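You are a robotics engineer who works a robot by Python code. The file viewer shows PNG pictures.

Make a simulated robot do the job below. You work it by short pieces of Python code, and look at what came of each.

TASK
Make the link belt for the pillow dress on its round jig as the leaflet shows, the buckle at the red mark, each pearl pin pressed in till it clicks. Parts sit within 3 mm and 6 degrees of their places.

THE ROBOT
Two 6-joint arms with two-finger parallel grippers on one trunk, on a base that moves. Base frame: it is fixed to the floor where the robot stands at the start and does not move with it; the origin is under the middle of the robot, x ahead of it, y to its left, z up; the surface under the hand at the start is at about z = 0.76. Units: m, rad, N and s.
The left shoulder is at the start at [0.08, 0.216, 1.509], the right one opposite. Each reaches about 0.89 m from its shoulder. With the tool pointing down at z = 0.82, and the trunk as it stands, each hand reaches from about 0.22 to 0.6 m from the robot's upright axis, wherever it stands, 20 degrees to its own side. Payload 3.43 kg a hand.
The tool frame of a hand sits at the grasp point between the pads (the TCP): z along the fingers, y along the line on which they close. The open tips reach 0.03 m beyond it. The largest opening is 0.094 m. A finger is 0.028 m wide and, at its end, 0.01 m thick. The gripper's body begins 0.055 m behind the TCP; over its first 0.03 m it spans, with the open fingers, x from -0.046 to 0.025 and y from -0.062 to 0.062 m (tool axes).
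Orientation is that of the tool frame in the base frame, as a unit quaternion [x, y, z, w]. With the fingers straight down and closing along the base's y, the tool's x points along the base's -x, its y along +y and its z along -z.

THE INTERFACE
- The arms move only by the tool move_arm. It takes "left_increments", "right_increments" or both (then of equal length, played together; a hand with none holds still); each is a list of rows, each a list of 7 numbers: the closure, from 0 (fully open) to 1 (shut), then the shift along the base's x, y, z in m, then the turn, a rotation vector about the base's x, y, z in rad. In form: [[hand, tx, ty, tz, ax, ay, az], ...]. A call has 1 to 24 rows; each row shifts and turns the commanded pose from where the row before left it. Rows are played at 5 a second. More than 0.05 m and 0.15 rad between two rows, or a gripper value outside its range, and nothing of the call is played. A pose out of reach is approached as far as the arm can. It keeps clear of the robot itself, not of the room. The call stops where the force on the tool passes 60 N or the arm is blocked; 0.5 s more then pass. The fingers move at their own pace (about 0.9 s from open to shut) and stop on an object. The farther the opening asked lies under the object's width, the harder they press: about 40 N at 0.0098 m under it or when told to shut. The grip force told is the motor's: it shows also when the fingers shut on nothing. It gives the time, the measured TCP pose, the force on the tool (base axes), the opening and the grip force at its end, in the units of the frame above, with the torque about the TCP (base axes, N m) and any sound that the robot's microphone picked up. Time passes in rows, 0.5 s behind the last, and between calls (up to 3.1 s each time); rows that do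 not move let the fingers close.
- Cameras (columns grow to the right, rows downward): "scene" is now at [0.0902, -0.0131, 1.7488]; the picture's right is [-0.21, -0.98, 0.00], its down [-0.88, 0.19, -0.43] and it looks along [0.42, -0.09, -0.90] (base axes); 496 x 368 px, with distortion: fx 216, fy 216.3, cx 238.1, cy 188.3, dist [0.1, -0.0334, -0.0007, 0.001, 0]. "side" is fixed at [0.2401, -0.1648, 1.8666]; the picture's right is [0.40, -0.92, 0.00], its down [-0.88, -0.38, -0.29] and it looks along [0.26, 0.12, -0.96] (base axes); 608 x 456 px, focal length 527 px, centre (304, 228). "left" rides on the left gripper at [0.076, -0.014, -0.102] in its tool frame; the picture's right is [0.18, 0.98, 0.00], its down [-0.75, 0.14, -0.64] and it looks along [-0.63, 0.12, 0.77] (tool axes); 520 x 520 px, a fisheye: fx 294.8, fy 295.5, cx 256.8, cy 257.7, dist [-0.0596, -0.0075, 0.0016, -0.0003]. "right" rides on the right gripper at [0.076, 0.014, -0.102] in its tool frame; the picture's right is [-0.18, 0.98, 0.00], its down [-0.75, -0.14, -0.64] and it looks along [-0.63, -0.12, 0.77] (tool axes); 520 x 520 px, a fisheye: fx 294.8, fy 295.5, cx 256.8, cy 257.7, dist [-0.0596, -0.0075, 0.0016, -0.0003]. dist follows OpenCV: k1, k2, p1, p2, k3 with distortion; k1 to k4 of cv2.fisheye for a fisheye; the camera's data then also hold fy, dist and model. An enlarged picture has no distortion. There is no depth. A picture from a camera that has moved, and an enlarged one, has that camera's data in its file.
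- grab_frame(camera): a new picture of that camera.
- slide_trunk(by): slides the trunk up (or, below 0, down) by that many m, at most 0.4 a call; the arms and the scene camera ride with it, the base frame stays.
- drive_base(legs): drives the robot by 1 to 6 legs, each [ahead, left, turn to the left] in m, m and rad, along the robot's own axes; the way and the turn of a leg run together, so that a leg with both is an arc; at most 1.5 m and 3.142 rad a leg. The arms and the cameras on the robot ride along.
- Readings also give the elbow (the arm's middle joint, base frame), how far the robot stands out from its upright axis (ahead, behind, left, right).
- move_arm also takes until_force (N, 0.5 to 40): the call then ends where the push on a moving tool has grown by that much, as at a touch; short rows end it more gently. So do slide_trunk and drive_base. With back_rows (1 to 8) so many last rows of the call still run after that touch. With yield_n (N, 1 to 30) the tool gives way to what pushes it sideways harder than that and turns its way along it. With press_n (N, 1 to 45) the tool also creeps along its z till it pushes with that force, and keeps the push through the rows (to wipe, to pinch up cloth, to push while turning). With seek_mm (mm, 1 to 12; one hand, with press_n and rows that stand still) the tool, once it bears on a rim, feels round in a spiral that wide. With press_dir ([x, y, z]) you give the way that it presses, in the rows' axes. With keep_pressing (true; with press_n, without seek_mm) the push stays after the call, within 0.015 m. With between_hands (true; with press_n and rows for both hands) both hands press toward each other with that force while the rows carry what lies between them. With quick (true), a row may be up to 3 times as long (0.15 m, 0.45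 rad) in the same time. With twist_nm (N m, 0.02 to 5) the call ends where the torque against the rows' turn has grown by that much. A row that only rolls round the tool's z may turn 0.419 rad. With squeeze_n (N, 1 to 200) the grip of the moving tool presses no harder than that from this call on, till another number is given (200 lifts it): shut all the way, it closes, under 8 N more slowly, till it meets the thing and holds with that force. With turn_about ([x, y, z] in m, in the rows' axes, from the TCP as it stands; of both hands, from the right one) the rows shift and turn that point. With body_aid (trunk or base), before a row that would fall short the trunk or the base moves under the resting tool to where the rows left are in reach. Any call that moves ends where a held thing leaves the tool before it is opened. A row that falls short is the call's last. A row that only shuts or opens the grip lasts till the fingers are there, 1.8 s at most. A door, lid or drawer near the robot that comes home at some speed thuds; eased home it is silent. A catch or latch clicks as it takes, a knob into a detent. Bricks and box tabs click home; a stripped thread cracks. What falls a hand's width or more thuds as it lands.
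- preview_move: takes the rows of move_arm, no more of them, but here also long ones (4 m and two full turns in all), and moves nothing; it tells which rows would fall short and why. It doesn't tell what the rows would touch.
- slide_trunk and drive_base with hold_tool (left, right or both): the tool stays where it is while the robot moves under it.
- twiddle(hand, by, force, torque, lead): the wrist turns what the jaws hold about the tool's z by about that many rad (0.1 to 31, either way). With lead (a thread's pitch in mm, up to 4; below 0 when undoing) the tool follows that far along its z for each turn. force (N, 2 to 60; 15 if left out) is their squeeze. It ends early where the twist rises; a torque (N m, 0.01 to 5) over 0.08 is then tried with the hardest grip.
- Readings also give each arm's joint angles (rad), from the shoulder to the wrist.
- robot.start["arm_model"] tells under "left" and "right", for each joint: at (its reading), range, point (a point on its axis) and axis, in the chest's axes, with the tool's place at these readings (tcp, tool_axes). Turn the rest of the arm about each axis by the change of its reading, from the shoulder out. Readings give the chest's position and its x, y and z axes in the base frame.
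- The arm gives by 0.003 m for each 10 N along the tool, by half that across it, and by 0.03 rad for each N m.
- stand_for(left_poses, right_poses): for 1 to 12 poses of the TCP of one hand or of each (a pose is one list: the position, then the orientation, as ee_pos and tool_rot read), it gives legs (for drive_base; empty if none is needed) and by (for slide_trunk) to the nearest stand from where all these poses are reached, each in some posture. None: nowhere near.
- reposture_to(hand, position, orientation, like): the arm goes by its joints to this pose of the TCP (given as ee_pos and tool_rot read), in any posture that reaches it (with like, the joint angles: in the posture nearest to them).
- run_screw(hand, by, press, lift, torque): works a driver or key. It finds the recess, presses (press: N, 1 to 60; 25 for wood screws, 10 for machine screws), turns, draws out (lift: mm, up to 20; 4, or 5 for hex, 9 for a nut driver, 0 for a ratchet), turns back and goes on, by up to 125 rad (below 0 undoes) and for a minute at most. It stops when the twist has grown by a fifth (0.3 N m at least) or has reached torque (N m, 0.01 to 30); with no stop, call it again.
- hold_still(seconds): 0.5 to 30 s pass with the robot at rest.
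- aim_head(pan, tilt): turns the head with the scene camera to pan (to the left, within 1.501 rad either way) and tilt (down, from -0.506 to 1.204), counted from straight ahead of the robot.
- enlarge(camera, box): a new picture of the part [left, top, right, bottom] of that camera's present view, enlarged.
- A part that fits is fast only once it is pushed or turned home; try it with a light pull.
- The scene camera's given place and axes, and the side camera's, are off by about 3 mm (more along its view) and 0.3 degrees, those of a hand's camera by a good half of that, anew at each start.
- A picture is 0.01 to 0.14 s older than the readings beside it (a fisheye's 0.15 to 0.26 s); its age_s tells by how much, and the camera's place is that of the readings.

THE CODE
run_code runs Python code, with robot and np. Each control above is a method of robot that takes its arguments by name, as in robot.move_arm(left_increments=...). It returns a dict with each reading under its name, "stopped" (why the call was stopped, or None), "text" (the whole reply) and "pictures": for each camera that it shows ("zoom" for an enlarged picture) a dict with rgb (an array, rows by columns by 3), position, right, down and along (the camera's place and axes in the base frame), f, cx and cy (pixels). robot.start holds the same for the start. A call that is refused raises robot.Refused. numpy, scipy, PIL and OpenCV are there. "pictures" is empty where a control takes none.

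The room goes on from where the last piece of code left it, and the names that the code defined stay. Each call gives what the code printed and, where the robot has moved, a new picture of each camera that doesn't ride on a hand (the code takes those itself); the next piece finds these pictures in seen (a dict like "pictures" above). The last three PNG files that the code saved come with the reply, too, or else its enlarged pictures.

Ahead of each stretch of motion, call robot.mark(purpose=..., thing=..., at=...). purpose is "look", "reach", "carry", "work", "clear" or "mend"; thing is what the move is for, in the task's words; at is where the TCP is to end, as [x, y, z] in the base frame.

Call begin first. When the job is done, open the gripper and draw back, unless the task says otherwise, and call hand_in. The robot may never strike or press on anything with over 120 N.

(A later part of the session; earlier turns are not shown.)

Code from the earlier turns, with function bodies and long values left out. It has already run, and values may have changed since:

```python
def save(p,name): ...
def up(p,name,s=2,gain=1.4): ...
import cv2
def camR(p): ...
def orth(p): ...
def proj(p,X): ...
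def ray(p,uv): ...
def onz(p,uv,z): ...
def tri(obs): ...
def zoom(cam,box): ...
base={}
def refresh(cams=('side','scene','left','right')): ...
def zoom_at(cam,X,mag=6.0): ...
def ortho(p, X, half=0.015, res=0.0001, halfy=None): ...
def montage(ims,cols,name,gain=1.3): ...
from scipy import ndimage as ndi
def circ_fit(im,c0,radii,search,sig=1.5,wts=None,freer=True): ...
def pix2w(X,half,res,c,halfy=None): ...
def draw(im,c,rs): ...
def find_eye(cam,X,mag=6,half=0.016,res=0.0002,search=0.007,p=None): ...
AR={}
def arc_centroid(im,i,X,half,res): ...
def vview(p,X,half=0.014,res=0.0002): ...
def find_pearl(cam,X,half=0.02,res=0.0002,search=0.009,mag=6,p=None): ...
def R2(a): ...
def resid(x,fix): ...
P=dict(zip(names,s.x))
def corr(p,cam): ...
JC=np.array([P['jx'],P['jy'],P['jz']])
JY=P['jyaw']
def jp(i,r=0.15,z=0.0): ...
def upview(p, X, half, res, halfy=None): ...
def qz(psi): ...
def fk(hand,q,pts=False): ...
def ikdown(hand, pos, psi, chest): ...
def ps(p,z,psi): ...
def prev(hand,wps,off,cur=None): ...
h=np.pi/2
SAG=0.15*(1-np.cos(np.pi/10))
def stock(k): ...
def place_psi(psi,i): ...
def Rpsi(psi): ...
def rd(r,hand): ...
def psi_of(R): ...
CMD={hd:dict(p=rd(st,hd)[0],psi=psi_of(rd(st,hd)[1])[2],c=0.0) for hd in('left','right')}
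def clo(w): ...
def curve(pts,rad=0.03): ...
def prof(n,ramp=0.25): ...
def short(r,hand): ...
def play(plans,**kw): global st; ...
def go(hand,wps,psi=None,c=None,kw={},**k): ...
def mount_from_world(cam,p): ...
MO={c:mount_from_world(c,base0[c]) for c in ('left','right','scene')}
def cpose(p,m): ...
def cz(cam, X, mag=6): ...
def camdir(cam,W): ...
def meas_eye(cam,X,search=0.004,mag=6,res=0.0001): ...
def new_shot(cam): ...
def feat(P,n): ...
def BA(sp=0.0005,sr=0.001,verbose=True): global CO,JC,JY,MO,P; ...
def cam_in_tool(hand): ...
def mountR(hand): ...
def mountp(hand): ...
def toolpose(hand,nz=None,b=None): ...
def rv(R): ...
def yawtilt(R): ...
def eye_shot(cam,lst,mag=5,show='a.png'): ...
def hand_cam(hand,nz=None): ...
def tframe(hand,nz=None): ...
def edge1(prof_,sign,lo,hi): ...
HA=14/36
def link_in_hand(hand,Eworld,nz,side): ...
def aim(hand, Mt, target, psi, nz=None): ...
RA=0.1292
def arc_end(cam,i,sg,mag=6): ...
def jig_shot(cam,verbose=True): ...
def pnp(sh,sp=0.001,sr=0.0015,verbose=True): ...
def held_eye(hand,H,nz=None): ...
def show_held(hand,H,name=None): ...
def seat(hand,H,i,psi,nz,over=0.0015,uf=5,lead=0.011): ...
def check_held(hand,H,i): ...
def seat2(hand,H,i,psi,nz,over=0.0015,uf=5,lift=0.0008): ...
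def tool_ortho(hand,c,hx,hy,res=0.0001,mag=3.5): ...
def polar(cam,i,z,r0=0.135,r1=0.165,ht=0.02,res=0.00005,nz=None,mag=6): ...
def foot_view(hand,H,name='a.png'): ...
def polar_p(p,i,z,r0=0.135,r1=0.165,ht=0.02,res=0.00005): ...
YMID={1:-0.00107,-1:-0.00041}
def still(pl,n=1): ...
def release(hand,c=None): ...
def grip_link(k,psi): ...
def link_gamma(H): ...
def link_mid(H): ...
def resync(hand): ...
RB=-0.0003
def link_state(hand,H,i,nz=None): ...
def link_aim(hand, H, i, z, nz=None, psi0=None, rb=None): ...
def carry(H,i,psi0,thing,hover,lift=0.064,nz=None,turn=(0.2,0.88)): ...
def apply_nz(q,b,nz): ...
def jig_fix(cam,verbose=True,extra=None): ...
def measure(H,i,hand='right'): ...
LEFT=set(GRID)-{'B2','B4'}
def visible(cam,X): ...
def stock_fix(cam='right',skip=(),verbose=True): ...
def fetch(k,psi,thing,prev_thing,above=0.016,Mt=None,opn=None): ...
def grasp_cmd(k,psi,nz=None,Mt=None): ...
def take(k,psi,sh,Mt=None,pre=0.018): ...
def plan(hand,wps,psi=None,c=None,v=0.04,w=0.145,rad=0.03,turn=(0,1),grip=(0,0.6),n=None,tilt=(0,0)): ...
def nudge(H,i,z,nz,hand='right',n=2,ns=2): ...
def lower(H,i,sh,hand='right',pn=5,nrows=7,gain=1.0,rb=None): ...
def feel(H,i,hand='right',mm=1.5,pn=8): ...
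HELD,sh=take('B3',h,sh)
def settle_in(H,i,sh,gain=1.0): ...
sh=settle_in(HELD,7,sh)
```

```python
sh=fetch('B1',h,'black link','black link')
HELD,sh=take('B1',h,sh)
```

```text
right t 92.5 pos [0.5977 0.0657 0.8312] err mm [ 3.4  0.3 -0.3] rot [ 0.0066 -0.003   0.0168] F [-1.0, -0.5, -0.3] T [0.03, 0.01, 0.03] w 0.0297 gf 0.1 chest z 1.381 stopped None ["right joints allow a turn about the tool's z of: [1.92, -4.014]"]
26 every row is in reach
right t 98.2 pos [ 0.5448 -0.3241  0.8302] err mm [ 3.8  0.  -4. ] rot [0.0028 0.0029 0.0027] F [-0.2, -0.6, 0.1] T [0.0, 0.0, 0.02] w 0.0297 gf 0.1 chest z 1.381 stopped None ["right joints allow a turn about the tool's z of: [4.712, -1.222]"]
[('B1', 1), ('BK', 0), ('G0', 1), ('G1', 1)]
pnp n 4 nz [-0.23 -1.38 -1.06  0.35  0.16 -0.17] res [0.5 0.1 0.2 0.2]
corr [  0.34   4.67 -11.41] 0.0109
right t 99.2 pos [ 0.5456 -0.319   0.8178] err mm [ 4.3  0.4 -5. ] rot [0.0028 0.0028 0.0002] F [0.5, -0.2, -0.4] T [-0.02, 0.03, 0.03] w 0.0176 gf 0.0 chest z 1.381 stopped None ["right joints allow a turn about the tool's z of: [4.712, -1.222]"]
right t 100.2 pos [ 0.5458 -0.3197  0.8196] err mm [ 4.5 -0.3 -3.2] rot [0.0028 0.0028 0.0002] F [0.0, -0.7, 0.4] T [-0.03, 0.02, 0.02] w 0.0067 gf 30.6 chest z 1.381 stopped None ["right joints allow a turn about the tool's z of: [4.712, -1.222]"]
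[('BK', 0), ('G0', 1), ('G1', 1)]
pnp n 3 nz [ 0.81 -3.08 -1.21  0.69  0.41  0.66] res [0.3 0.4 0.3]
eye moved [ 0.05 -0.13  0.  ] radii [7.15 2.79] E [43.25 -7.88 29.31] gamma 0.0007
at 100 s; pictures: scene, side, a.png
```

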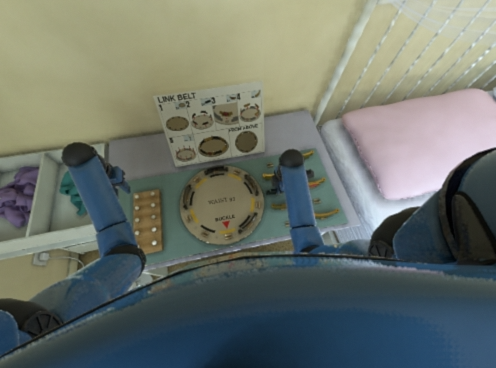

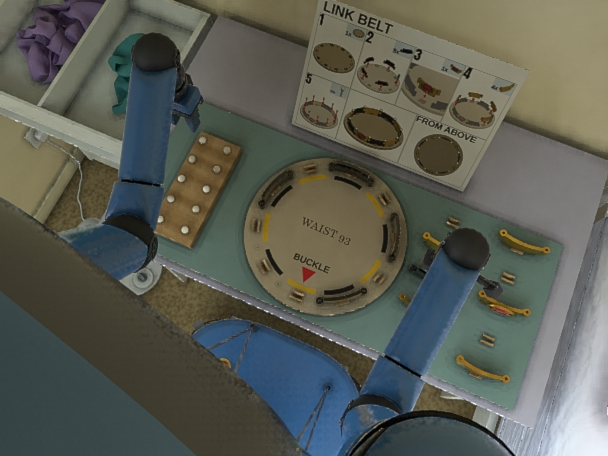

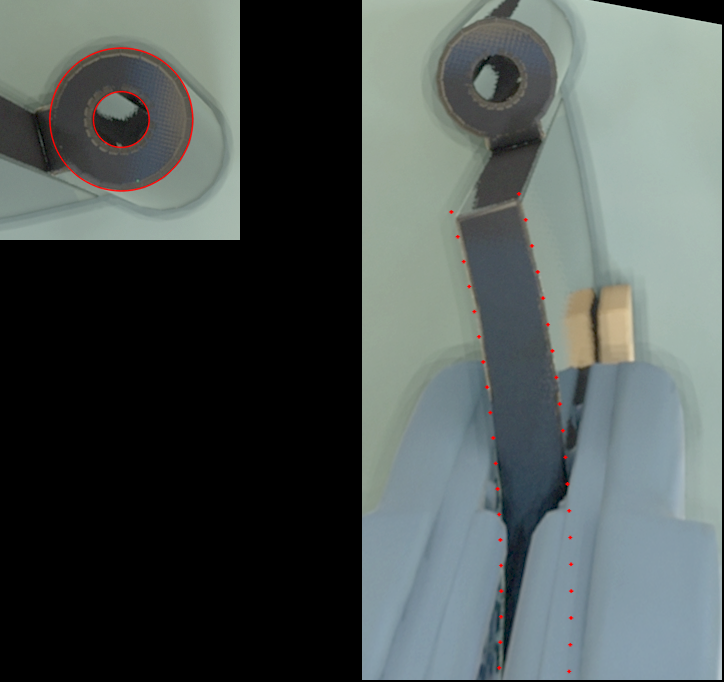

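```python
def nudge(H,i,z,nz,hand='right',n=2,ns=2):
    a=np.pi+i*np.pi/5+JY; e,yaw=link_state(hand,H,i,nz)
    d=np.r_[-R2(a)@(e[:2]-[RB,0]),z-e[2]]; dp=-0.7*yaw; tl=yawtilt(toolpose(hand,nz)[1])[1]
    tl=-0.5*tl if np.linalg.norm(tl)>0.008 else 0*tl
    d[:2]-=np.array([-tl[1],tl[0]])*link_mid(H)[2]
    print('corr',(d*1000).round(2),round(dp,4),tl.round(4))
    r=play({hand:still(plan(hand,[CMD[hand]['p']+d],CMD[hand]['psi']+dp,n=n,tilt=tl),ns)}); return measure(H,i)
def slide_in(H,i,sh,hand='right',extra=0.00055):
    a=np.pi+i*np.pi/5+JY; e=sh['e']; dr=RB-e[0]; dr+=np.sign(dr)*extra; d=R2(a)@np.array([dr,-0.7*e[1]]); print('slide',(d*1000).round(2))
    rows=[[1.0,float(d[0]/3),float(d[1]/3),0,0,0,0]]*3+[[1.0,0,0,0,0,0,0]]*6
    r=play({hand:(rows,dict(CMD[hand],p=CMD[hand]['p']+[d[0],d[1],0]))},press_n=5)
    resync(hand); return measure(H,i)
sh=carry(HELD,9,place_psi(h,9),'black link',0.0135,lift=0.066,nz=sh['nz'],turn=(0.17,0.9))
if np.abs(sh['e'][:2]-[RB,0]).max()>0.0012: sh=nudge(HELD,9,0.0105,sh['nz'])
sh=lower(HELD,9,sh)
if sh['e'][2]>0.0065: sh=slide_in(HELD,9,sh)
foot_view('right',HELD);
```

```text
18 every row is in reach
right t 103.9 pos [0.4303 0.0165 0.8459] err mm [ 4.6  2.1 -4.6] rot [-0.0045  0.      0.0007] F [-0.6, -0.2, -0.7] T [-0.02, 0.0, 0.01] w 0.0067 gf 30.8 chest z 1.381 stopped None ["right joints allow a turn about the tool's z of: [2.967, -2.967]"]
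pnp n 7 nz [-0.79 -1.55 -1.62  0.22 -1.17  0.06] res [0.5 0.7 0.4 1.5 0.2 0.5 0.4]
held eye shift [-0.07  0.02 -0.  ] [7.14 2.81]
foot radial,tang,z mm [ 1.61 -1.17 12.76] yaw -0.0019 tilt [-0.0035 -0.003 ] vis-cmd [ 2.9 -0.1 -3.7]
corr [ 0.85 -2.07 -2.26] 0.0013 [-0. -0.]
right t 104.8 pos [0.4295 0.0144 0.8438] err mm [ 3.   2.  -4.4] rot [-0.0045  0.     -0.0006] F [-0.5, 0.1, 0.7] T [0.04, 0.03, 0.0] w 0.0067 gf 30.6 chest z 1.381 stopped None ["right joints allow a turn about the tool's z of: [2.967, -2.967]"]
pnp n 7 nz [-0.87 -1.5  -0.08  0.17 -0.22 -0.11] res [0.6 0.6 0.5 1.4 0.5 0.5 0.3]
held eye shift [ 0.03 -0.01  0.  ] [7.13 2.8 ]
foot radial,tang,z mm [ 0.33  0.82 10.93] yaw -0.0013 tilt [-0.0028 -0.0029] vis-cmd [ 2.  -0.4 -3.2]
corr [0.99 0.29] 0.0006
right t 106.5 pos [0.4315 0.0132 0.8335] err mm [  4.    0.5 -14.7] rot [-0.0036  0.0018 -0.0012] F [-1.1, -1.4, 5.5] T [-0.2, 0.13, -0.01] w 0.0067 gf 30.7 chest z 1.3811 stopped None ["right joints allow a turn about the tool's z of: [2.967, -2.967]"]
pnp n 6 nz [-0.37 -2.51 -0.63 -0.1  -0.48  0.63] res [0.2 0.4 0.6 0.1 0.4 0.6]
held eye shift [-0.04  0.03 -0.  ] [7.15 2.81]
foot radial,tang,z mm [-0.56 -0.38 -0.47] yaw -0.0015 tilt [-0.0042 -0.0027] vis-cmd [ 2.4 -0.2 -0.1]
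at 107 s; pictures: scene, side, a.png
```

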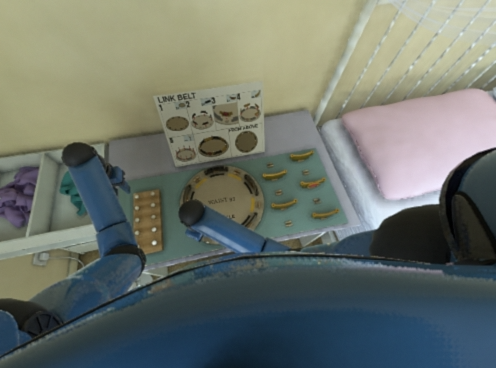

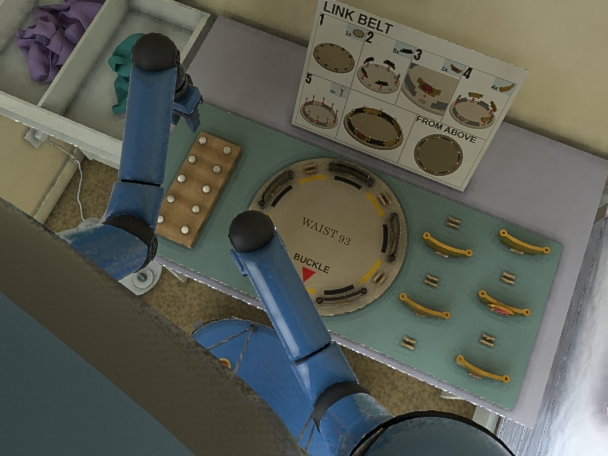

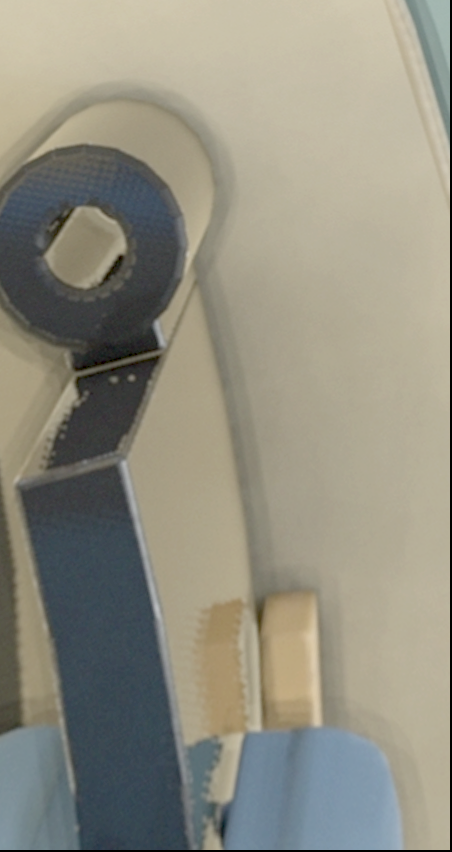

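```python
refresh(); s_=stock('BK'); ims=[]
for cam in('side','scene'):
    p=cz(cam,s_-[0,0,0.01]); ims.append(ortho(p,s_-[0.005,0,0.0],0.025,0.0001,0.06)); d=s_-p['position']; print(cam,d[:2]/-d[2])
montage(ims,1,'a.png',1.3)
z=zoom('side',[405,65,465,115]); up(z,'b.png',2,1.4)
```

```text
side [ 0.28695609 -0.28356851]
scene [ 0.41198387 -0.48280946]
at 107 s; pictures: a.png, b.png
```

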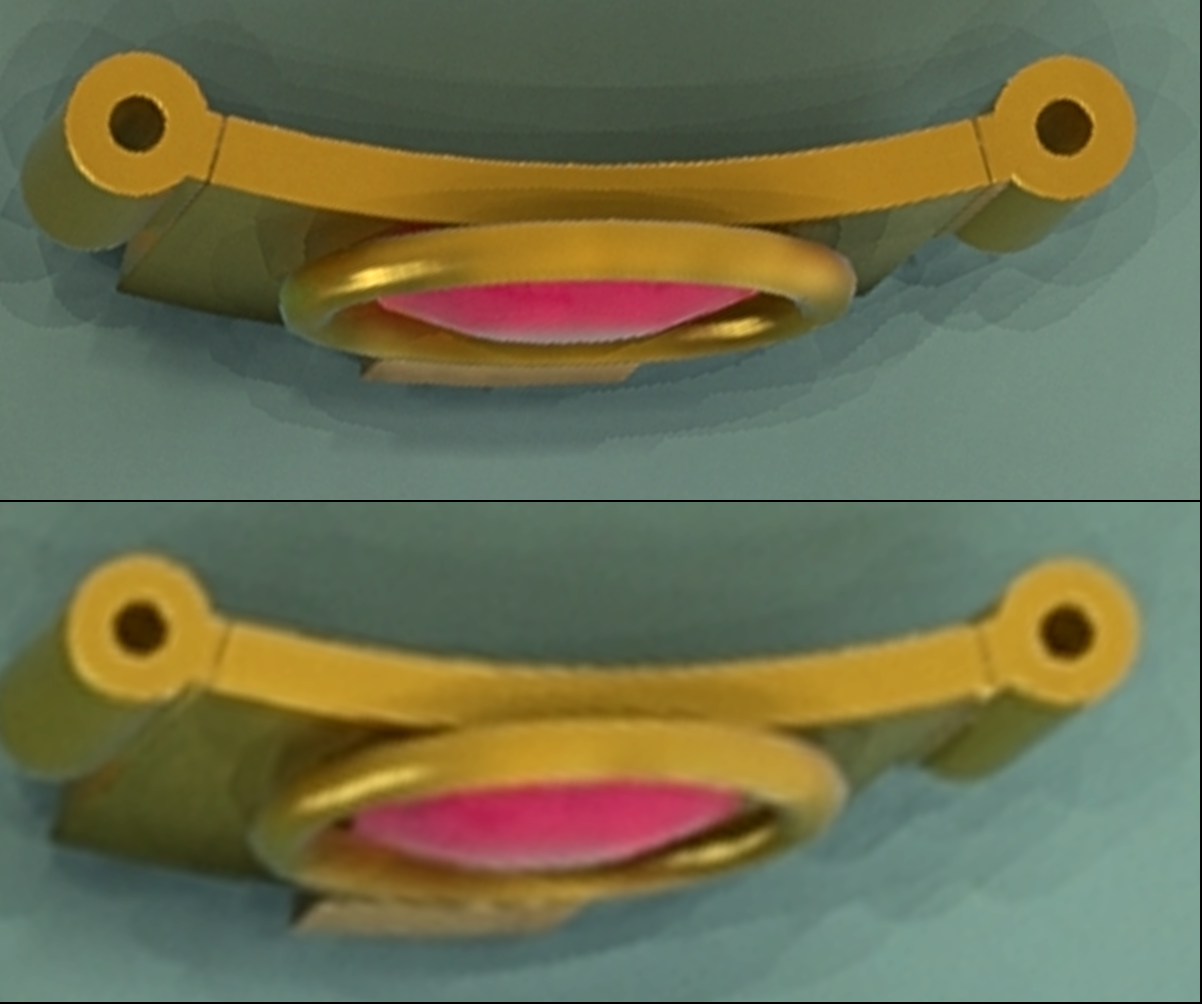

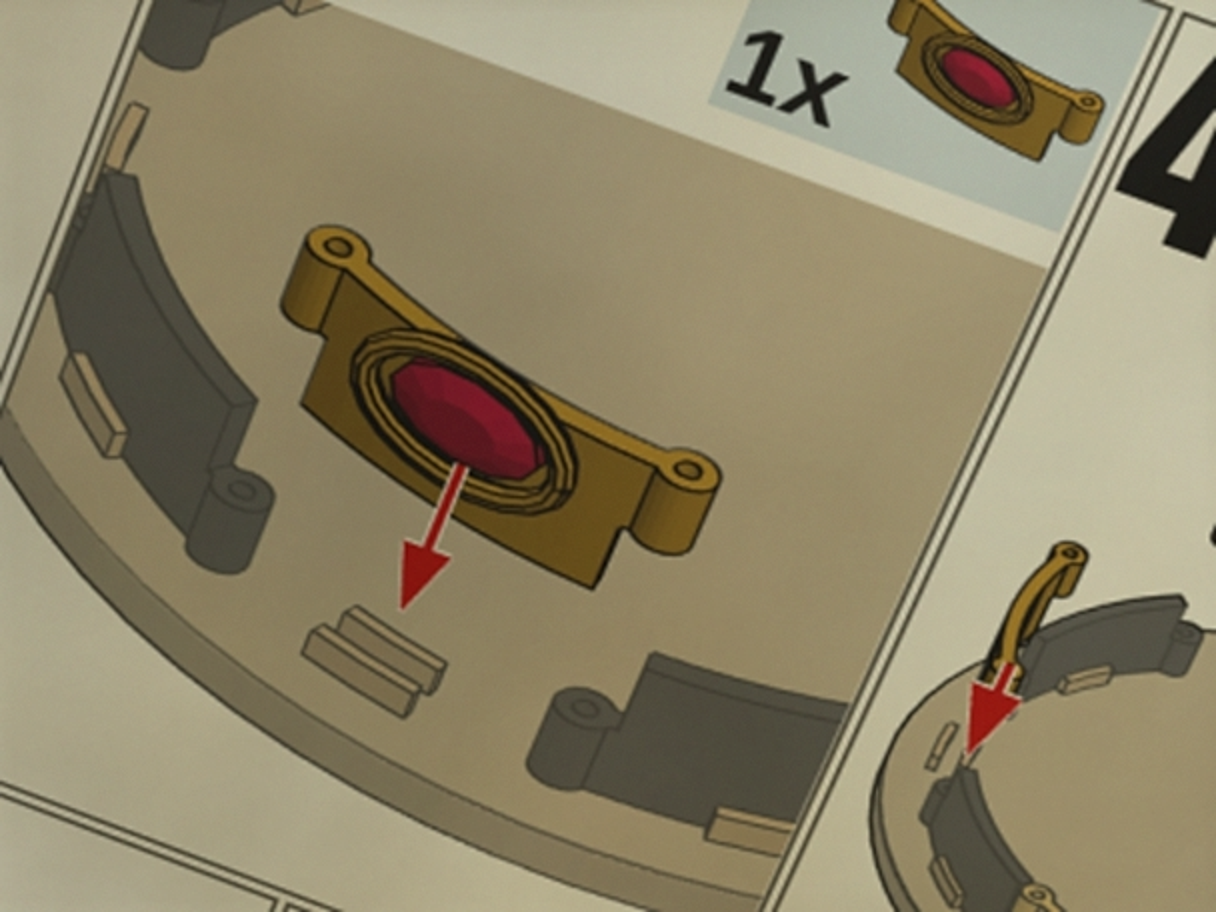

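```python
MtB=np.array([-0.0028,-0.0038,0.0485])
sh=fetch('BK',h,'buckle','black link',Mt=MtB,opn=clo(0.036),above=0.018)
pc,ps_,tl,Mw=grasp_cmd('BK',h,sh['nz'],MtB); d=pc-CMD['right']['p']; print('corr',(d*1000).round(2))
assert np.abs(d[:2]).max()<0.007
r=go('right',[pc],ps_,clo(0.024),n=3,grip=(0,1))
r=play({'right':([[clo(0.0105),0,0,0,0,0,0]],dict(CMD['right'],c=clo(0.0105)))},squeeze_n=25)
refresh(('right',)); tp,R=tframe('right'); up(cz('right',tp+R@np.array([0.02,0,0.015]),3),'a.png',2,1.3)
```

```text
right t 107.7 pos [0.4318 0.0132 0.8332] err mm [ 4.3  0.5 -0.5] rot [-0.0036  0.0018 -0.0012] F [-0.1, -0.6, -0.2] T [0.0, 0.03, 0.05] w 0.0298 gf 0.2 chest z 1.381 stopped None ["right joints allow a turn about the tool's z of: [2.967, -2.967]"]
20 every row is in reach
right t 111.8 pos [ 0.5396 -0.468   0.8353] err mm [ 2.4  0.2 -0.9] rot [-0.0014 -0.0042 -0.0038] F [-0.2, -0.3, 0.5] T [-0.01, 0.0, -0.03] w 0.0358 gf 0.1 chest z 1.381 stopped None ["right joints allow a turn about the tool's z of: [5.061, -0.873]"]
[('BK', 1), ('G3', 1)]
pnp n 2 nz [-0.11 -1.98 -0.98  0.46  0.32 -0.67] res [0.1 0.3]
corr [  2.72   3.1  -15.87]
right t 112.7 pos [ 0.5421 -0.4654  0.8192] err mm [ 2.2 -0.3 -1.1] rot [ 0.0014 -0.0042  0.0014] F [0.2, 0.1, -0.4] T [0.01, 0.01, 0.0] w 0.0239 gf 0.1 chest z 1.381 stopped None ["right joints allow a turn about the tool's z of: [5.061, -0.873]"]
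right t 113.8 pos [ 0.5422 -0.4655  0.819 ] err mm [ 2.3 -0.4 -1.3] rot [ 0.0042 -0.0042  0.0014] F [-1.1, 0.1, -0.1] T [-0.01, 0.02, -0.01] w 0.0132 gf 10.7 chest z 1.381 stopped None ["right joints allow a turn about the tool's z of: [5.061, -0.873]"]
at 114 s; pictures: scene, side, a.png
```

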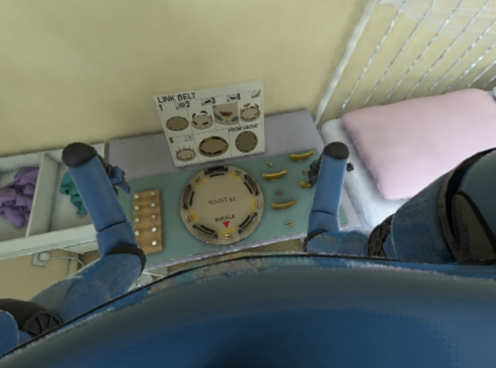

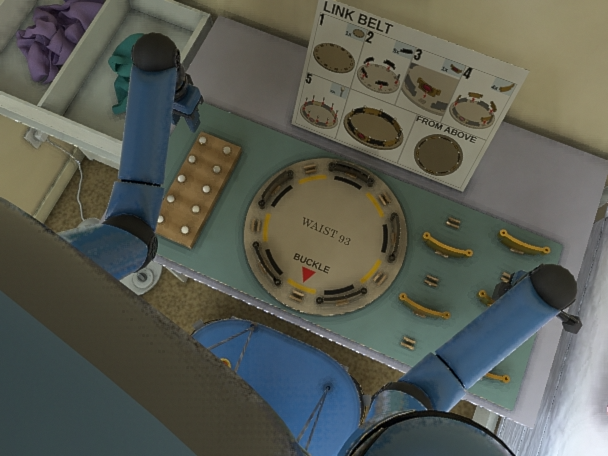

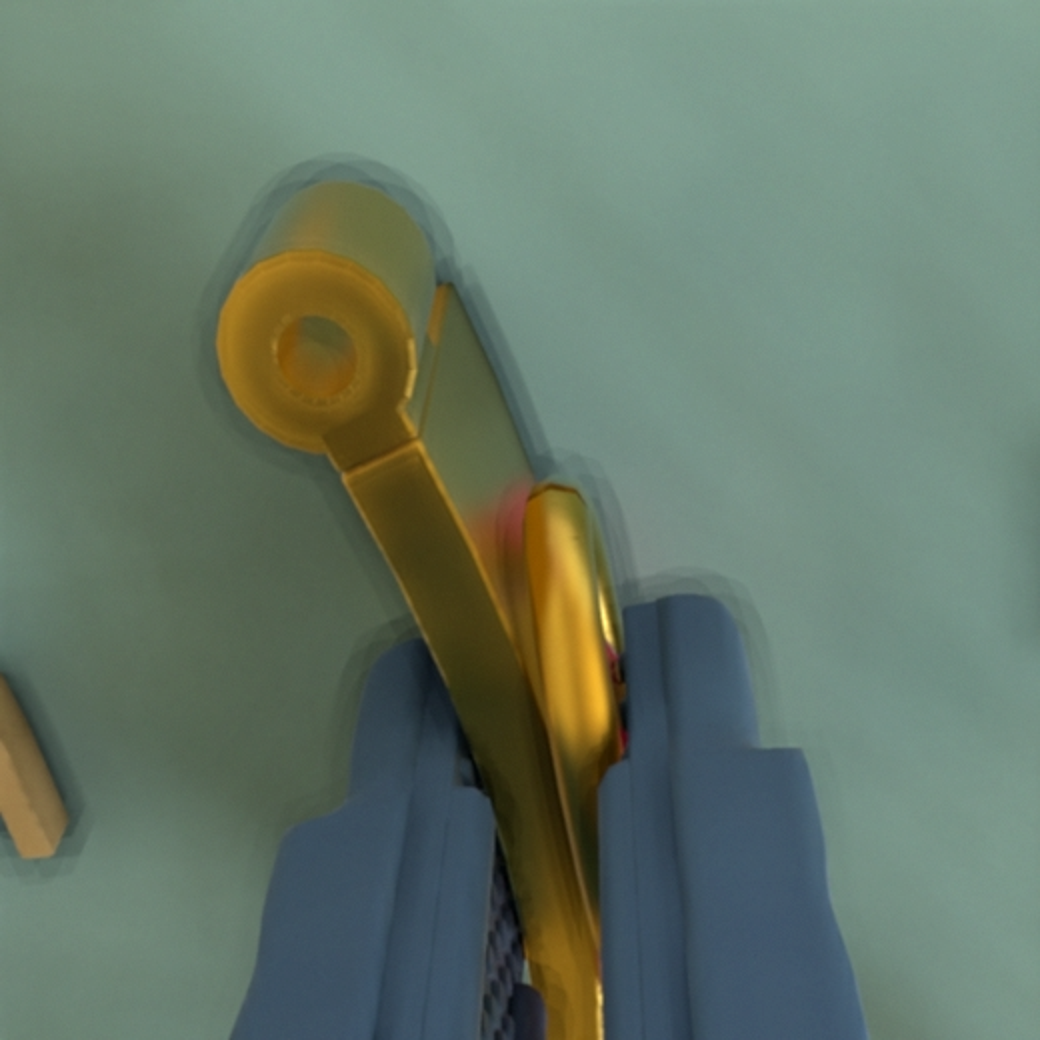

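```python
def held_after_grip(k,psi,ymid=None):
    hand='right'; LEFT.discard(k); refresh((hand,)); sh=stock_fix(); j=0 if psi<0 else 1; sgn=1 if psi<0 else -1
    m0=MO[hand].copy(); MO[hand]=m0+sh['nz']
    try:
        X=feat(P,('eye',k,j)); W,rs,im=meas_eye(hand,X,mag=6); tp,R=tframe(hand)
    finally: MO[hand]=m0
    H=dict(E=R.T@(W-tp),sgn=sgn,eye_h=0.0399,k=k)
    if ymid is not None: H['ymid']=ymid
    print('eye moved',((W-X)*1000).round(2),'radii',(rs*1000).round(2),'E',(H['E']*1000).round(2),'gamma',round(link_gamma(H),4))
    return H,sh,im
r=play({'right':([[1.0,0,0,0,0,0,0]],dict(CMD['right'],c=1.0))},squeeze_n=25)
HELD,sh,im=held_after_grip('BK',h,-0.00057-(r['right_gripper_width']-0.0069)/2)
montage([im,show_held('right',HELD)],2,'a.png',1.1)
refresh(('side',)); ims=[]; BE={}
for i in range(10):
    X=jp(i+.5,0.15,0.020); W,rs,im=meas_eye('side',X,search=0.002); a=np.pi+(i+.5)*np.pi/5+JY; BE[i]=W
    print(i+.5,(R2(-a)@(W-X)[:2]*1000).round(2),(rs*1000).round(2)); ims.append(im)
montage(ims,5,'b.png',1.1)
```

```text
right t 114.4 pos [ 0.5422 -0.4655  0.8191] err mm [ 2.3 -0.4 -1.2] rot [ 0.0042 -0.0042  0.0014] F [-0.5, 0.8, 0.0] T [0.02, 0.0, -0.01] w 0.0129 gf 22.2 chest z 1.381 stopped None ["right joints allow a turn about the tool's z of: [5.061, -0.873]"]
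[('G3', 1)]
pnp n 1 nz [-0.08 -2.97 -1.2   0.5   0.26 -0.46] res [0.2]
eye moved [0.22 0.12 0.  ] radii [7.2  2.88] E [ 43.53 -10.86   8.66] gamma 0.0011
0.5 [-0.47  0.36] [7.07 2.89]
1.5 [0.01 0.51] [7.07 2.84]
2.5 [-0.59  0.22] [7.1  2.78]
3.5 [0.26 0.3 ] [7.14 2.69]
4.5 [-0.16 -0.49] [7.15 2.69]
5.5 [-0.5  -0.38] [7.15 2.63]
6.5 [ 0.39 -0.24] [7.15 2.72]
7.5 [-0.67 -0.23] [7.1  2.79]
8.5 [-0.06 -0.43] [7.08 2.85]
9.5 [-0.42 -0.34] [7.08 2.82]
at 114 s; pictures: scene, side, a.png, b.png
```

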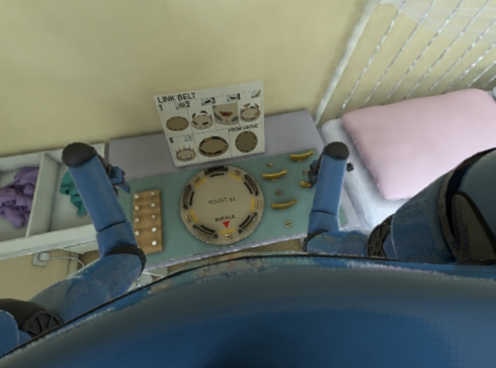

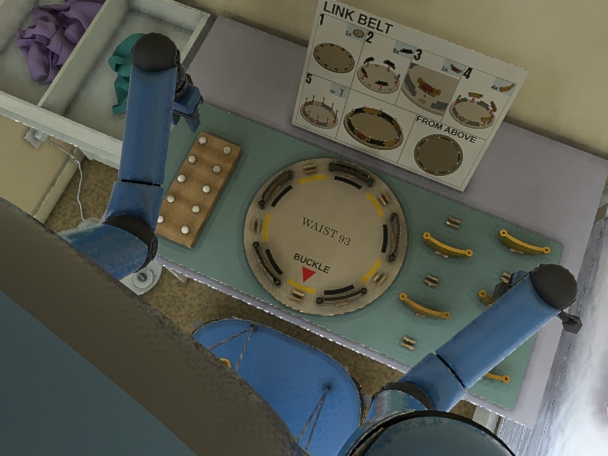

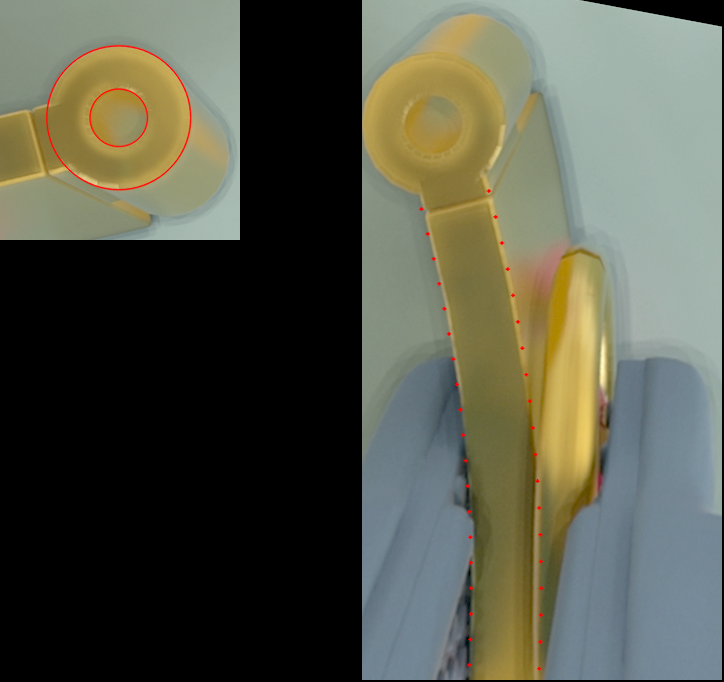

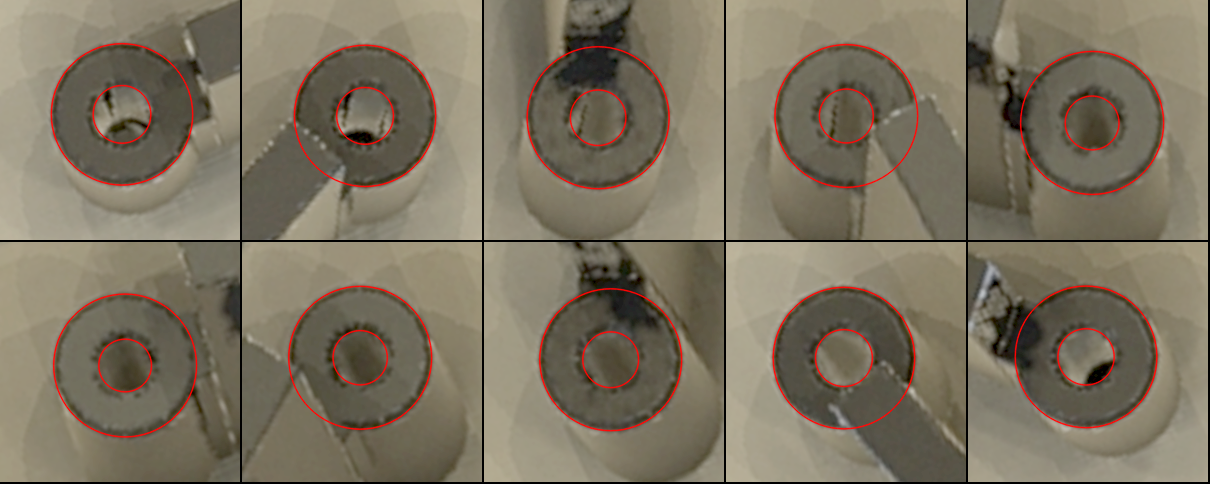

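```python
def gold_target(i):
    A,B=BE[(i-1)%10],BE[i]; a=np.pi+i*np.pi/5+JY; u=B-A
    t=(R2(-a)@((A+B)/2-JC)[:2]); yaw=(np.arctan2(u[1],u[0])-a)%np.pi-h
    return t[0]+SAG-0.15,t[1],yaw
TG={i:gold_target(i) for i in(0,2,4,6,8)}; print({i:np.round(np.array(v)*1000,2).tolist() for i,v in TG.items()})
def link_state(hand,H,i,nz=None):
    tp,R=tframe(hand,nz); Mw=tp+R@link_mid(H); g=link_gamma(H); u=R@np.array([np.cos(g),np.sin(g),0])
    a=np.pi+i*np.pi/5+JY; e=Mw-jp(i); yaw=(np.arctan2(u[1],u[0])-a)%np.pi-h; e=np.r_[R2(-a)@e[:2],e[2]]
    if i in TG: e[1]-=TG[i][1]; yaw-=TG[i][2]
    return e,yaw
sh=carry(HELD,0,place_psi(h,0),'buckle',0.028,lift=0.068,nz=sh['nz'])
up(base['right'],'a.png',2,1.3)
```

```text
{0: [-0.53, 0.0, 0.58], 2: [-0.23, 0.26, 8.56], 4: [0.17, -0.15, 3.71], 6: [-0.07, -0.16, -11.17], 8: [-0.32, -0.22, -8.48]}
20 every row is in reach
right t 118.4 pos [ 0.3991 -0.0724  0.8616] err mm [ 2.5  2.3 -0.6] rot [-0.0014 -0.0014  0.0052] F [0.4, -0.2, -0.6] T [0.01, 0.0, 0.01] w 0.0129 gf 23.3 chest z 1.381 stopped None ["right joints allow a turn about the tool's z of: [3.665, -2.094]"]
pnp n 7 nz [ 0.26 -1.04 -1.64  1.35 -0.01  0.79] res [0.5 0.9 0.4 1.8 0.9 0.3 0.4]
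held eye shift [-0.06 -0.07  0.  ] [7.18 2.88]
foot radial,tang,z mm [-0.59 -1.84 28.63] yaw 0.0033 tilt [0.0009 0.0001] vis-cmd [ 2.1  0.5 -0.2]
at 118 s; pictures: scene, side, a.png
```

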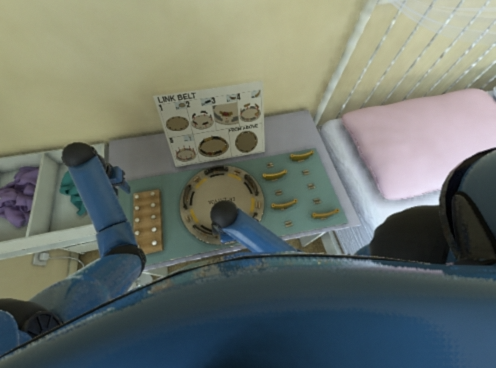

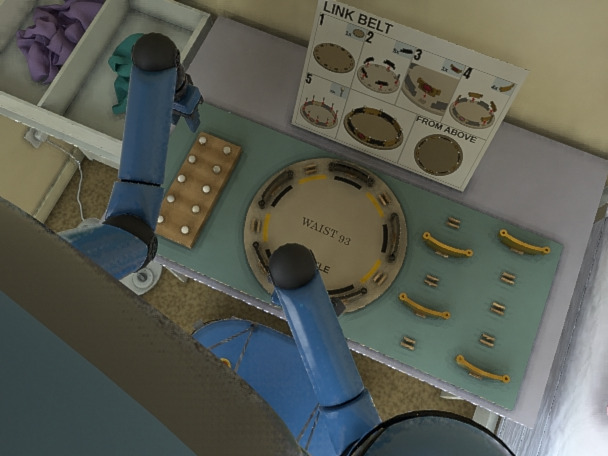

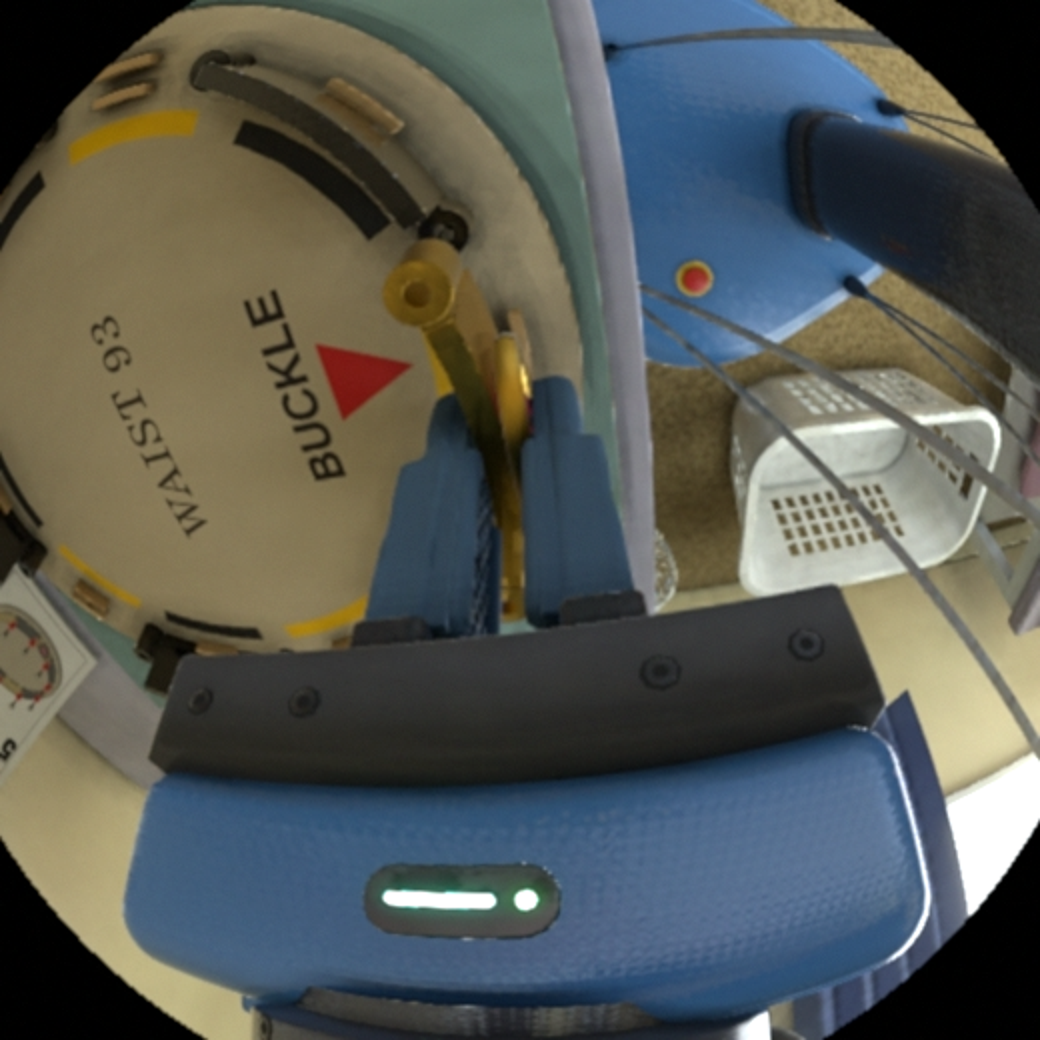

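```python
def nudge_gold(H,i,nz,z=0.0108,hand='right'):
    a=np.pi+i*np.pi/5+JY; e,yaw=link_state(hand,H,i,nz)
    d=-R2(a)@(e[:2]-[RB,0]); dp=-0.7*yaw; z1=min(0,0.0235-e[2]); rem=z-e[2]-z1
    print('corr',(d*1000).round(2),round(dp,4))
    rows=[[1.0,d[0],d[1],z1,0,0,dp]]+[[1.0,0,0,rem*f,0,0,0] for f in(0.35,0.4,0.25)]+[[1.0,0,0,0,0,0,0]]*2
    r=play({hand:([[float(x) for x in q] for q in rows],dict(p=CMD[hand]['p']+[d[0],d[1],z-e[2]],psi=CMD[hand]['psi']+dp,c=1.0))},until_force=5)
    if r['stopped']: resync(hand)
    return measure(H,i)
sh=nudge_gold(HELD,0,sh['nz'])
if sh['e'][2]<0.014:
    sh=lower(HELD,0,sh)
    if sh['e'][2]>0.0065: sh=slide_in(HELD,0,sh)
def eye_view(H,name='a.png'):
    tp,R=tframe('right'); up(cz('right',tp+R@(H['E']+[-0.005,0,0.01]),4),name,2,1.5)
eye_view(HELD)
```

```text
corr [-0.3  -1.84] -0.0023
right t 119.8 pos [ 0.3993 -0.0753  0.8427] err mm [ 3.   1.2 -1.6] rot [-0.0014 -0.0014  0.0075] F [0.1, -0.1, -0.3] T [0.04, 0.01, 0.0] w 0.0129 gf 22.6 chest z 1.381 stopped None ["right joints allow a turn about the tool's z of: [3.665, -2.094]"]
Traceback (most recent call last):
  File "code39", line 19, in measure
    refresh((hand,)); sh=jig_fix(hand); Et,im=held_eye(hand,H); H['E']=Et
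                         ~~~~~~~^^^^^^
  File "code39", line 14, in jig_fix
    MO[cam]=m0; old=tot.copy(); tot=pnp(sh,verbose=False).copy()
                                    ~~~^^^^^^^^^^^^^^^^^^
  File "code26", line 34, in pnp
    s=least_squares(res,np.zeros(6),loss='soft_l1',x_scale=0.001,f_scale=2.0); sh['nz']=s.x
  File "code26", line 33, in res
    return np.r_[(np.cross(X-o,D@Rw.T)/sg[:,None]).ravel(),nz[:3]/sp,nz[3:]/sr]
                           ~^~
ValueError: operands could not be broadcast together with shapes (0,) (3,)
at 120 s; pictures: scene, side, 960_zoom.png, 961_zoom.png, 962_zoom.png
```

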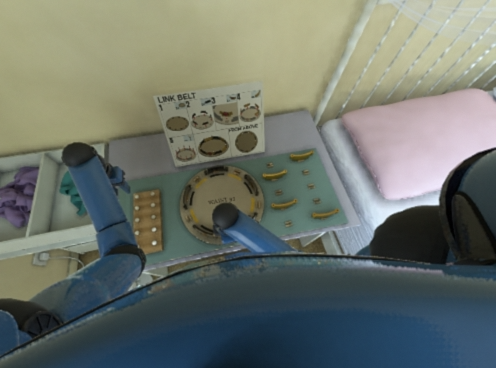

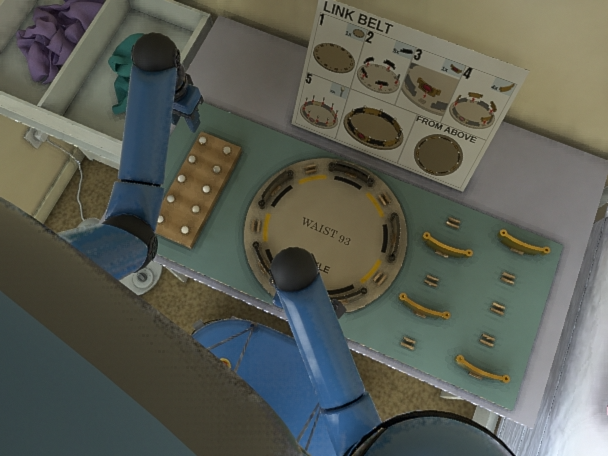

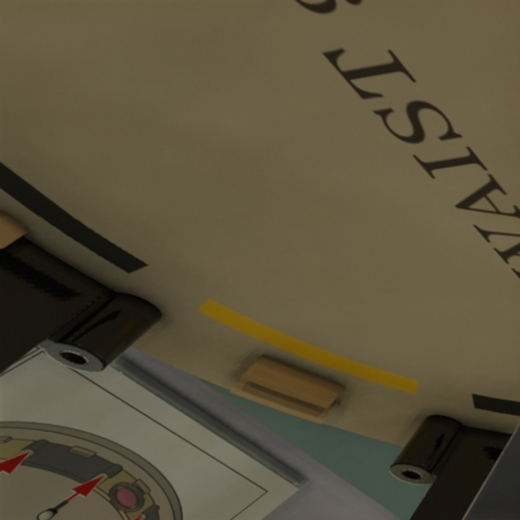

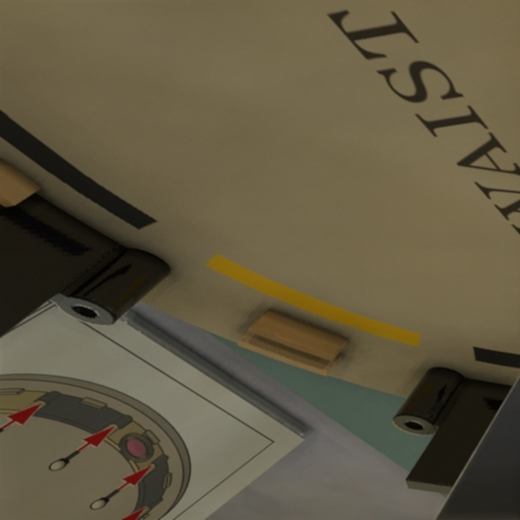

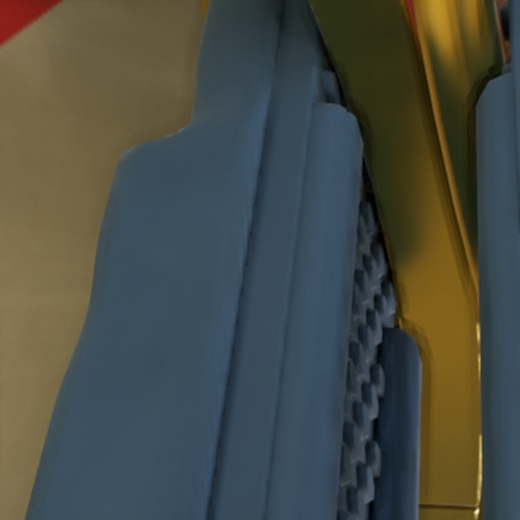

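```python
def jig_fix(cam,verbose=True,extra=None):
    m0=MO[cam].copy(); t0=np.array([-0.0003,-0.0016,-0.0007,0,0,0]) if cam=='right' else np.zeros(6)
    Rc=orth(base[cam]); best=None
    try:
        for o in [(0,0),(2,0),(-2,0),(0,2),(0,-2),(2,2),(-2,2),(2,-2),(-2,-2)]:
            tot=t0+np.r_[Rc@np.array([o[0],o[1],0])*0.001,0,0,0]; MO[cam]=m0+tot; sh=jig_shot(cam,False)
            if best is None or len(sh['obs'])>len(best['obs']): best=sh
            if len(sh['obs'])>=4: break
        MO[cam]=m0
        if not best['obs']: print('no marks'); best['nz']=t0; return best
        tot=pnp(best,verbose=False).copy(); MO[cam]=m0+tot; sh=jig_shot(cam,False)
        if len(sh['obs'])<len(best['obs']): sh=best
        if extra: extra(sh)
    finally: MO[cam]=m0
    pnp(sh,verbose=verbose); return sh
sh=measure(HELD,0); print([o[0][1] for o in sh['obs']])
up(base['right'],'a.png',2,1.3)
```

```text
pnp n 5 nz [ 1.58 -3.92 -1.46  1.81 -0.56  1.08] res [1.1 0.2 1.2 0.6 0.1]
held eye shift [-0.02 -0.02  0.  ] [7.2 2.9]
foot radial,tang,z mm [ 0.33  1.29 10.05] yaw 0.0046 tilt [-0.0007 -0.0019] vis-cmd [ 1.3 -0.8 -1. ]
[1.3888888888888888, 1.6111111111111112, 2.388888888888889, 5.388888888888889, 5.611111111111111]
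at 120 s; pictures: a.png
```

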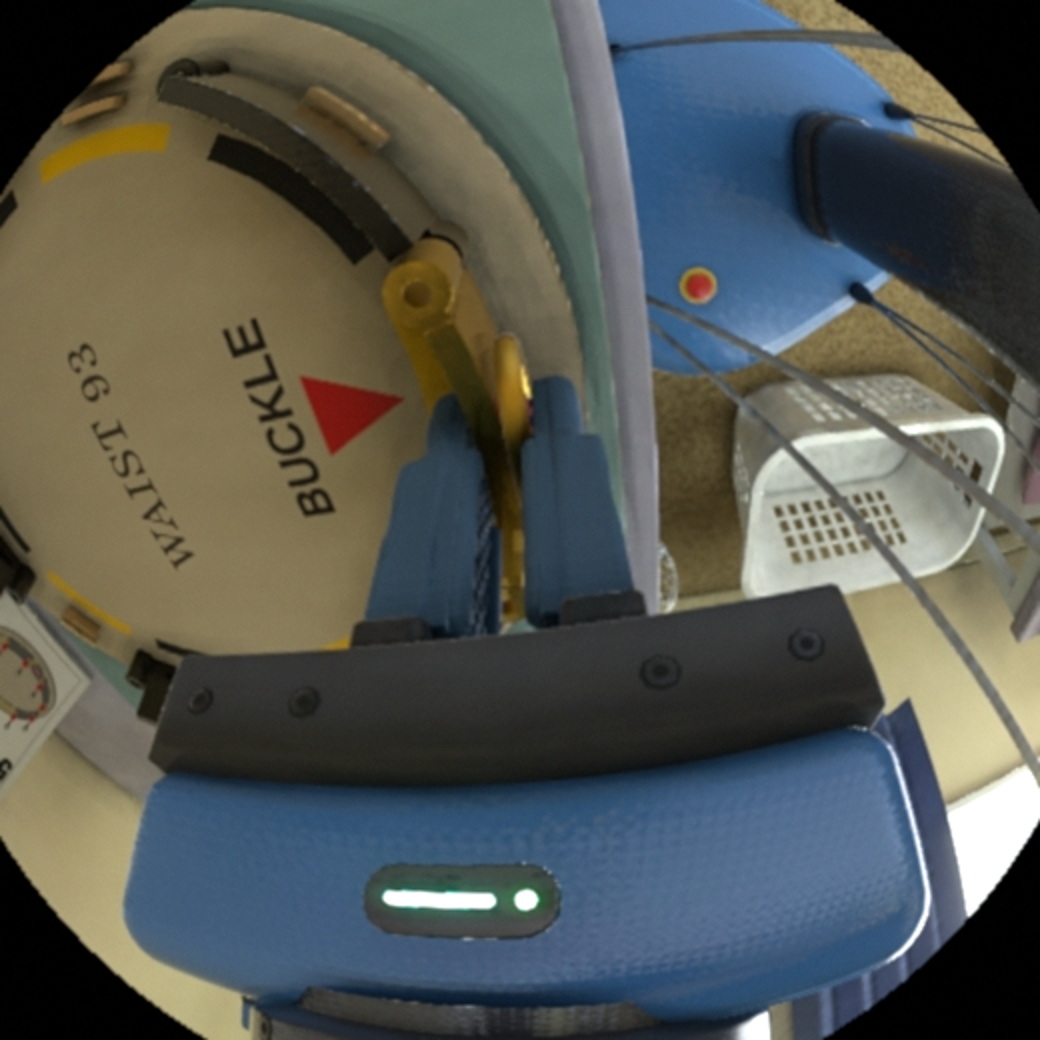

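```python
def tri_centroid(p):
    X=jp(0,0.103,0); im=ortho(p,X,0.024,0.0001).astype(float); s=ndi.gaussian_filter(im[...,0]-im[...,1],1.0)
    m=s>(np.percentile(s,10)+np.percentile(s,95))/2; L,n=ndi.label(m)
    if n==0: return None,0
    l=1+np.argmax(ndi.sum(m,L,range(1,n+1))); m=ndi.binary_fill_holes(L==l); cy,cx=ndi.center_of_mass(m)
    return pix2w(X,0.024,0.0001,(cx,cy)),m.sum()*0.01
W,A0=tri_centroid(corr(AR[('side',0)][0],'side')); q=R2(-np.pi-JY)@(W-JC)[:2]; print(q,A0); TRI=('jig',float(np.arctan2(q[1],q[0])/(np.pi/5)),float(np.hypot(*q)),0)
_arc_end=arc_end
def arc_end(cam,i,sg,mag=6):
    X=feat(P,('jig',i+sg*HA,RA,0)); p=cz(cam,X,mag); res=0.0001
    t=(np.arange(200)-99.5)*res; a0=np.pi+(i+sg*HA)*np.pi/5+JY
    rr=RA+t[:,None]; aa=a0+sg*t[None,:]/RA
    G=np.stack([JC[0]+rr*np.cos(aa),JC[1]+rr*np.sin(aa),JC[2]+0*rr*aa],-1)
    uv=proj(p,G.reshape(-1,3)).reshape(200,200,2).astype(np.float32)-.5
    im=cv2.remap(np.asarray(p['rgb']).astype(np.uint8),uv[...,0],uv[...,1],cv2.INTER_CUBIC); f=im.astype(float)
    s=-f.mean(2) if i%2 else (f[...,0]-f[...,2])
    pr=s[:,15:70].mean(1); e0,g0=edge1(pr,1,26,85); e1,g1=edge1(pr,-1,int(e0)+83,int(e0)+103); rc=(e0+e1)/2
    if not(30<rc<170): return False,X,0,0,0,im
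    pt=s[int(rc)-25:int(rc)+25].mean(0); e2,g2=edge1(pt,-1,65,135); wd=(e1-e0)*res
    if not(40<e2<160): return False,X,0,0,0,im
    dr=(rc-99.5)*res; dt=(e2-99.5)*res-(wd-0.0093)/2
    ins=f[int(rc)-25:int(rc)+25,15:int(e2)-15].reshape(-1,3); out=f[int(rc)-25:int(rc)+25,int(e2)+15:int(e2)+35].reshape(-1,3).mean(0); mi=ins.mean(0)
    ok=abs(wd-0.0093)<0.0005 and min(g0,g1,g2)>0.35*max(g0,g1,g2) and min(g0,g1,g2)>0.7 and out[0]>out[2] and out[2]>0.4*out[0] and ((mi.mean()<0.6*out.mean()) if i%2 else (mi[2]<0.5*mi[0] and mi[0]>0.9*out[0]))
    a=a0+sg*dt/RA; W=JC+np.array([(RA+dr)*np.cos(a),(RA+dr)*np.sin(a),0])
    return ok,W,dr,dt,wd,im
_jig_shot=jig_shot
def jig_shot(cam,verbose=False):
    sh=_jig_shot(cam,verbose); b=hand_cam(cam); X=feat(P,TRI); u,v=proj(b,X)[0]
    if 30<u<490 and 30<v<280 and np.hypot(u-257,v-258)<275:
        W,A=tri_centroid(cz(cam,X,4.5))
        if W is not None and abs(A/A0-1)<0.05: sh['obs'].append((TRI,camdir(cam,W),0.00007*np.linalg.norm(X-b['position'])/0.17))
    return sh
sh=measure(HELD,0); print([round(o[0][1],2) for o in sh['obs']])
```

```text
[9.75063162e-02 9.63033487e-05] 508.41
Traceback (most recent call last):
  File "code56", line 29, in jig_shot
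    sh=_jig_shot(cam,verbose); b=hand_cam(cam); X=feat(P,TRI); u,v=proj(b,X)[0]
  File "code26", line 25, in jig_shot
    ok,W,dr,dt,wd,im=arc_end(cam,i,sg); dist=np.linalg.norm(X-b['position'])
                     ~~~~~~~^^^^^^^^^^
  File "code56", line 18, in arc_end
    pr=s[:,15:70].mean(1); e0,g0=edge1(pr,1,26,85); e1,g1=edge1(pr,-1,int(e0)+83,int(e0)+103); rc=(e0+e1)/2
                                                          ~~~~~^^^^^^^^^^^^^^^^^^^^^^^^^^^^^^
  File "code25", line 7, in edge1
    g=sign*np.gradient(ndi.gaussian_filter1d(prof_,1.5)); i=lo+int(np.argmax(g[lo:hi])); i=min(max(i,1),len(g)-2)
                                                                   ~~~~~~~~~^^^^^^^^^^
ValueError: attempt to get argmax of an empty sequence
at 120 s; pictures: 1003_zoom.png, 1004_zoom.png, 1005_zoom.png
```

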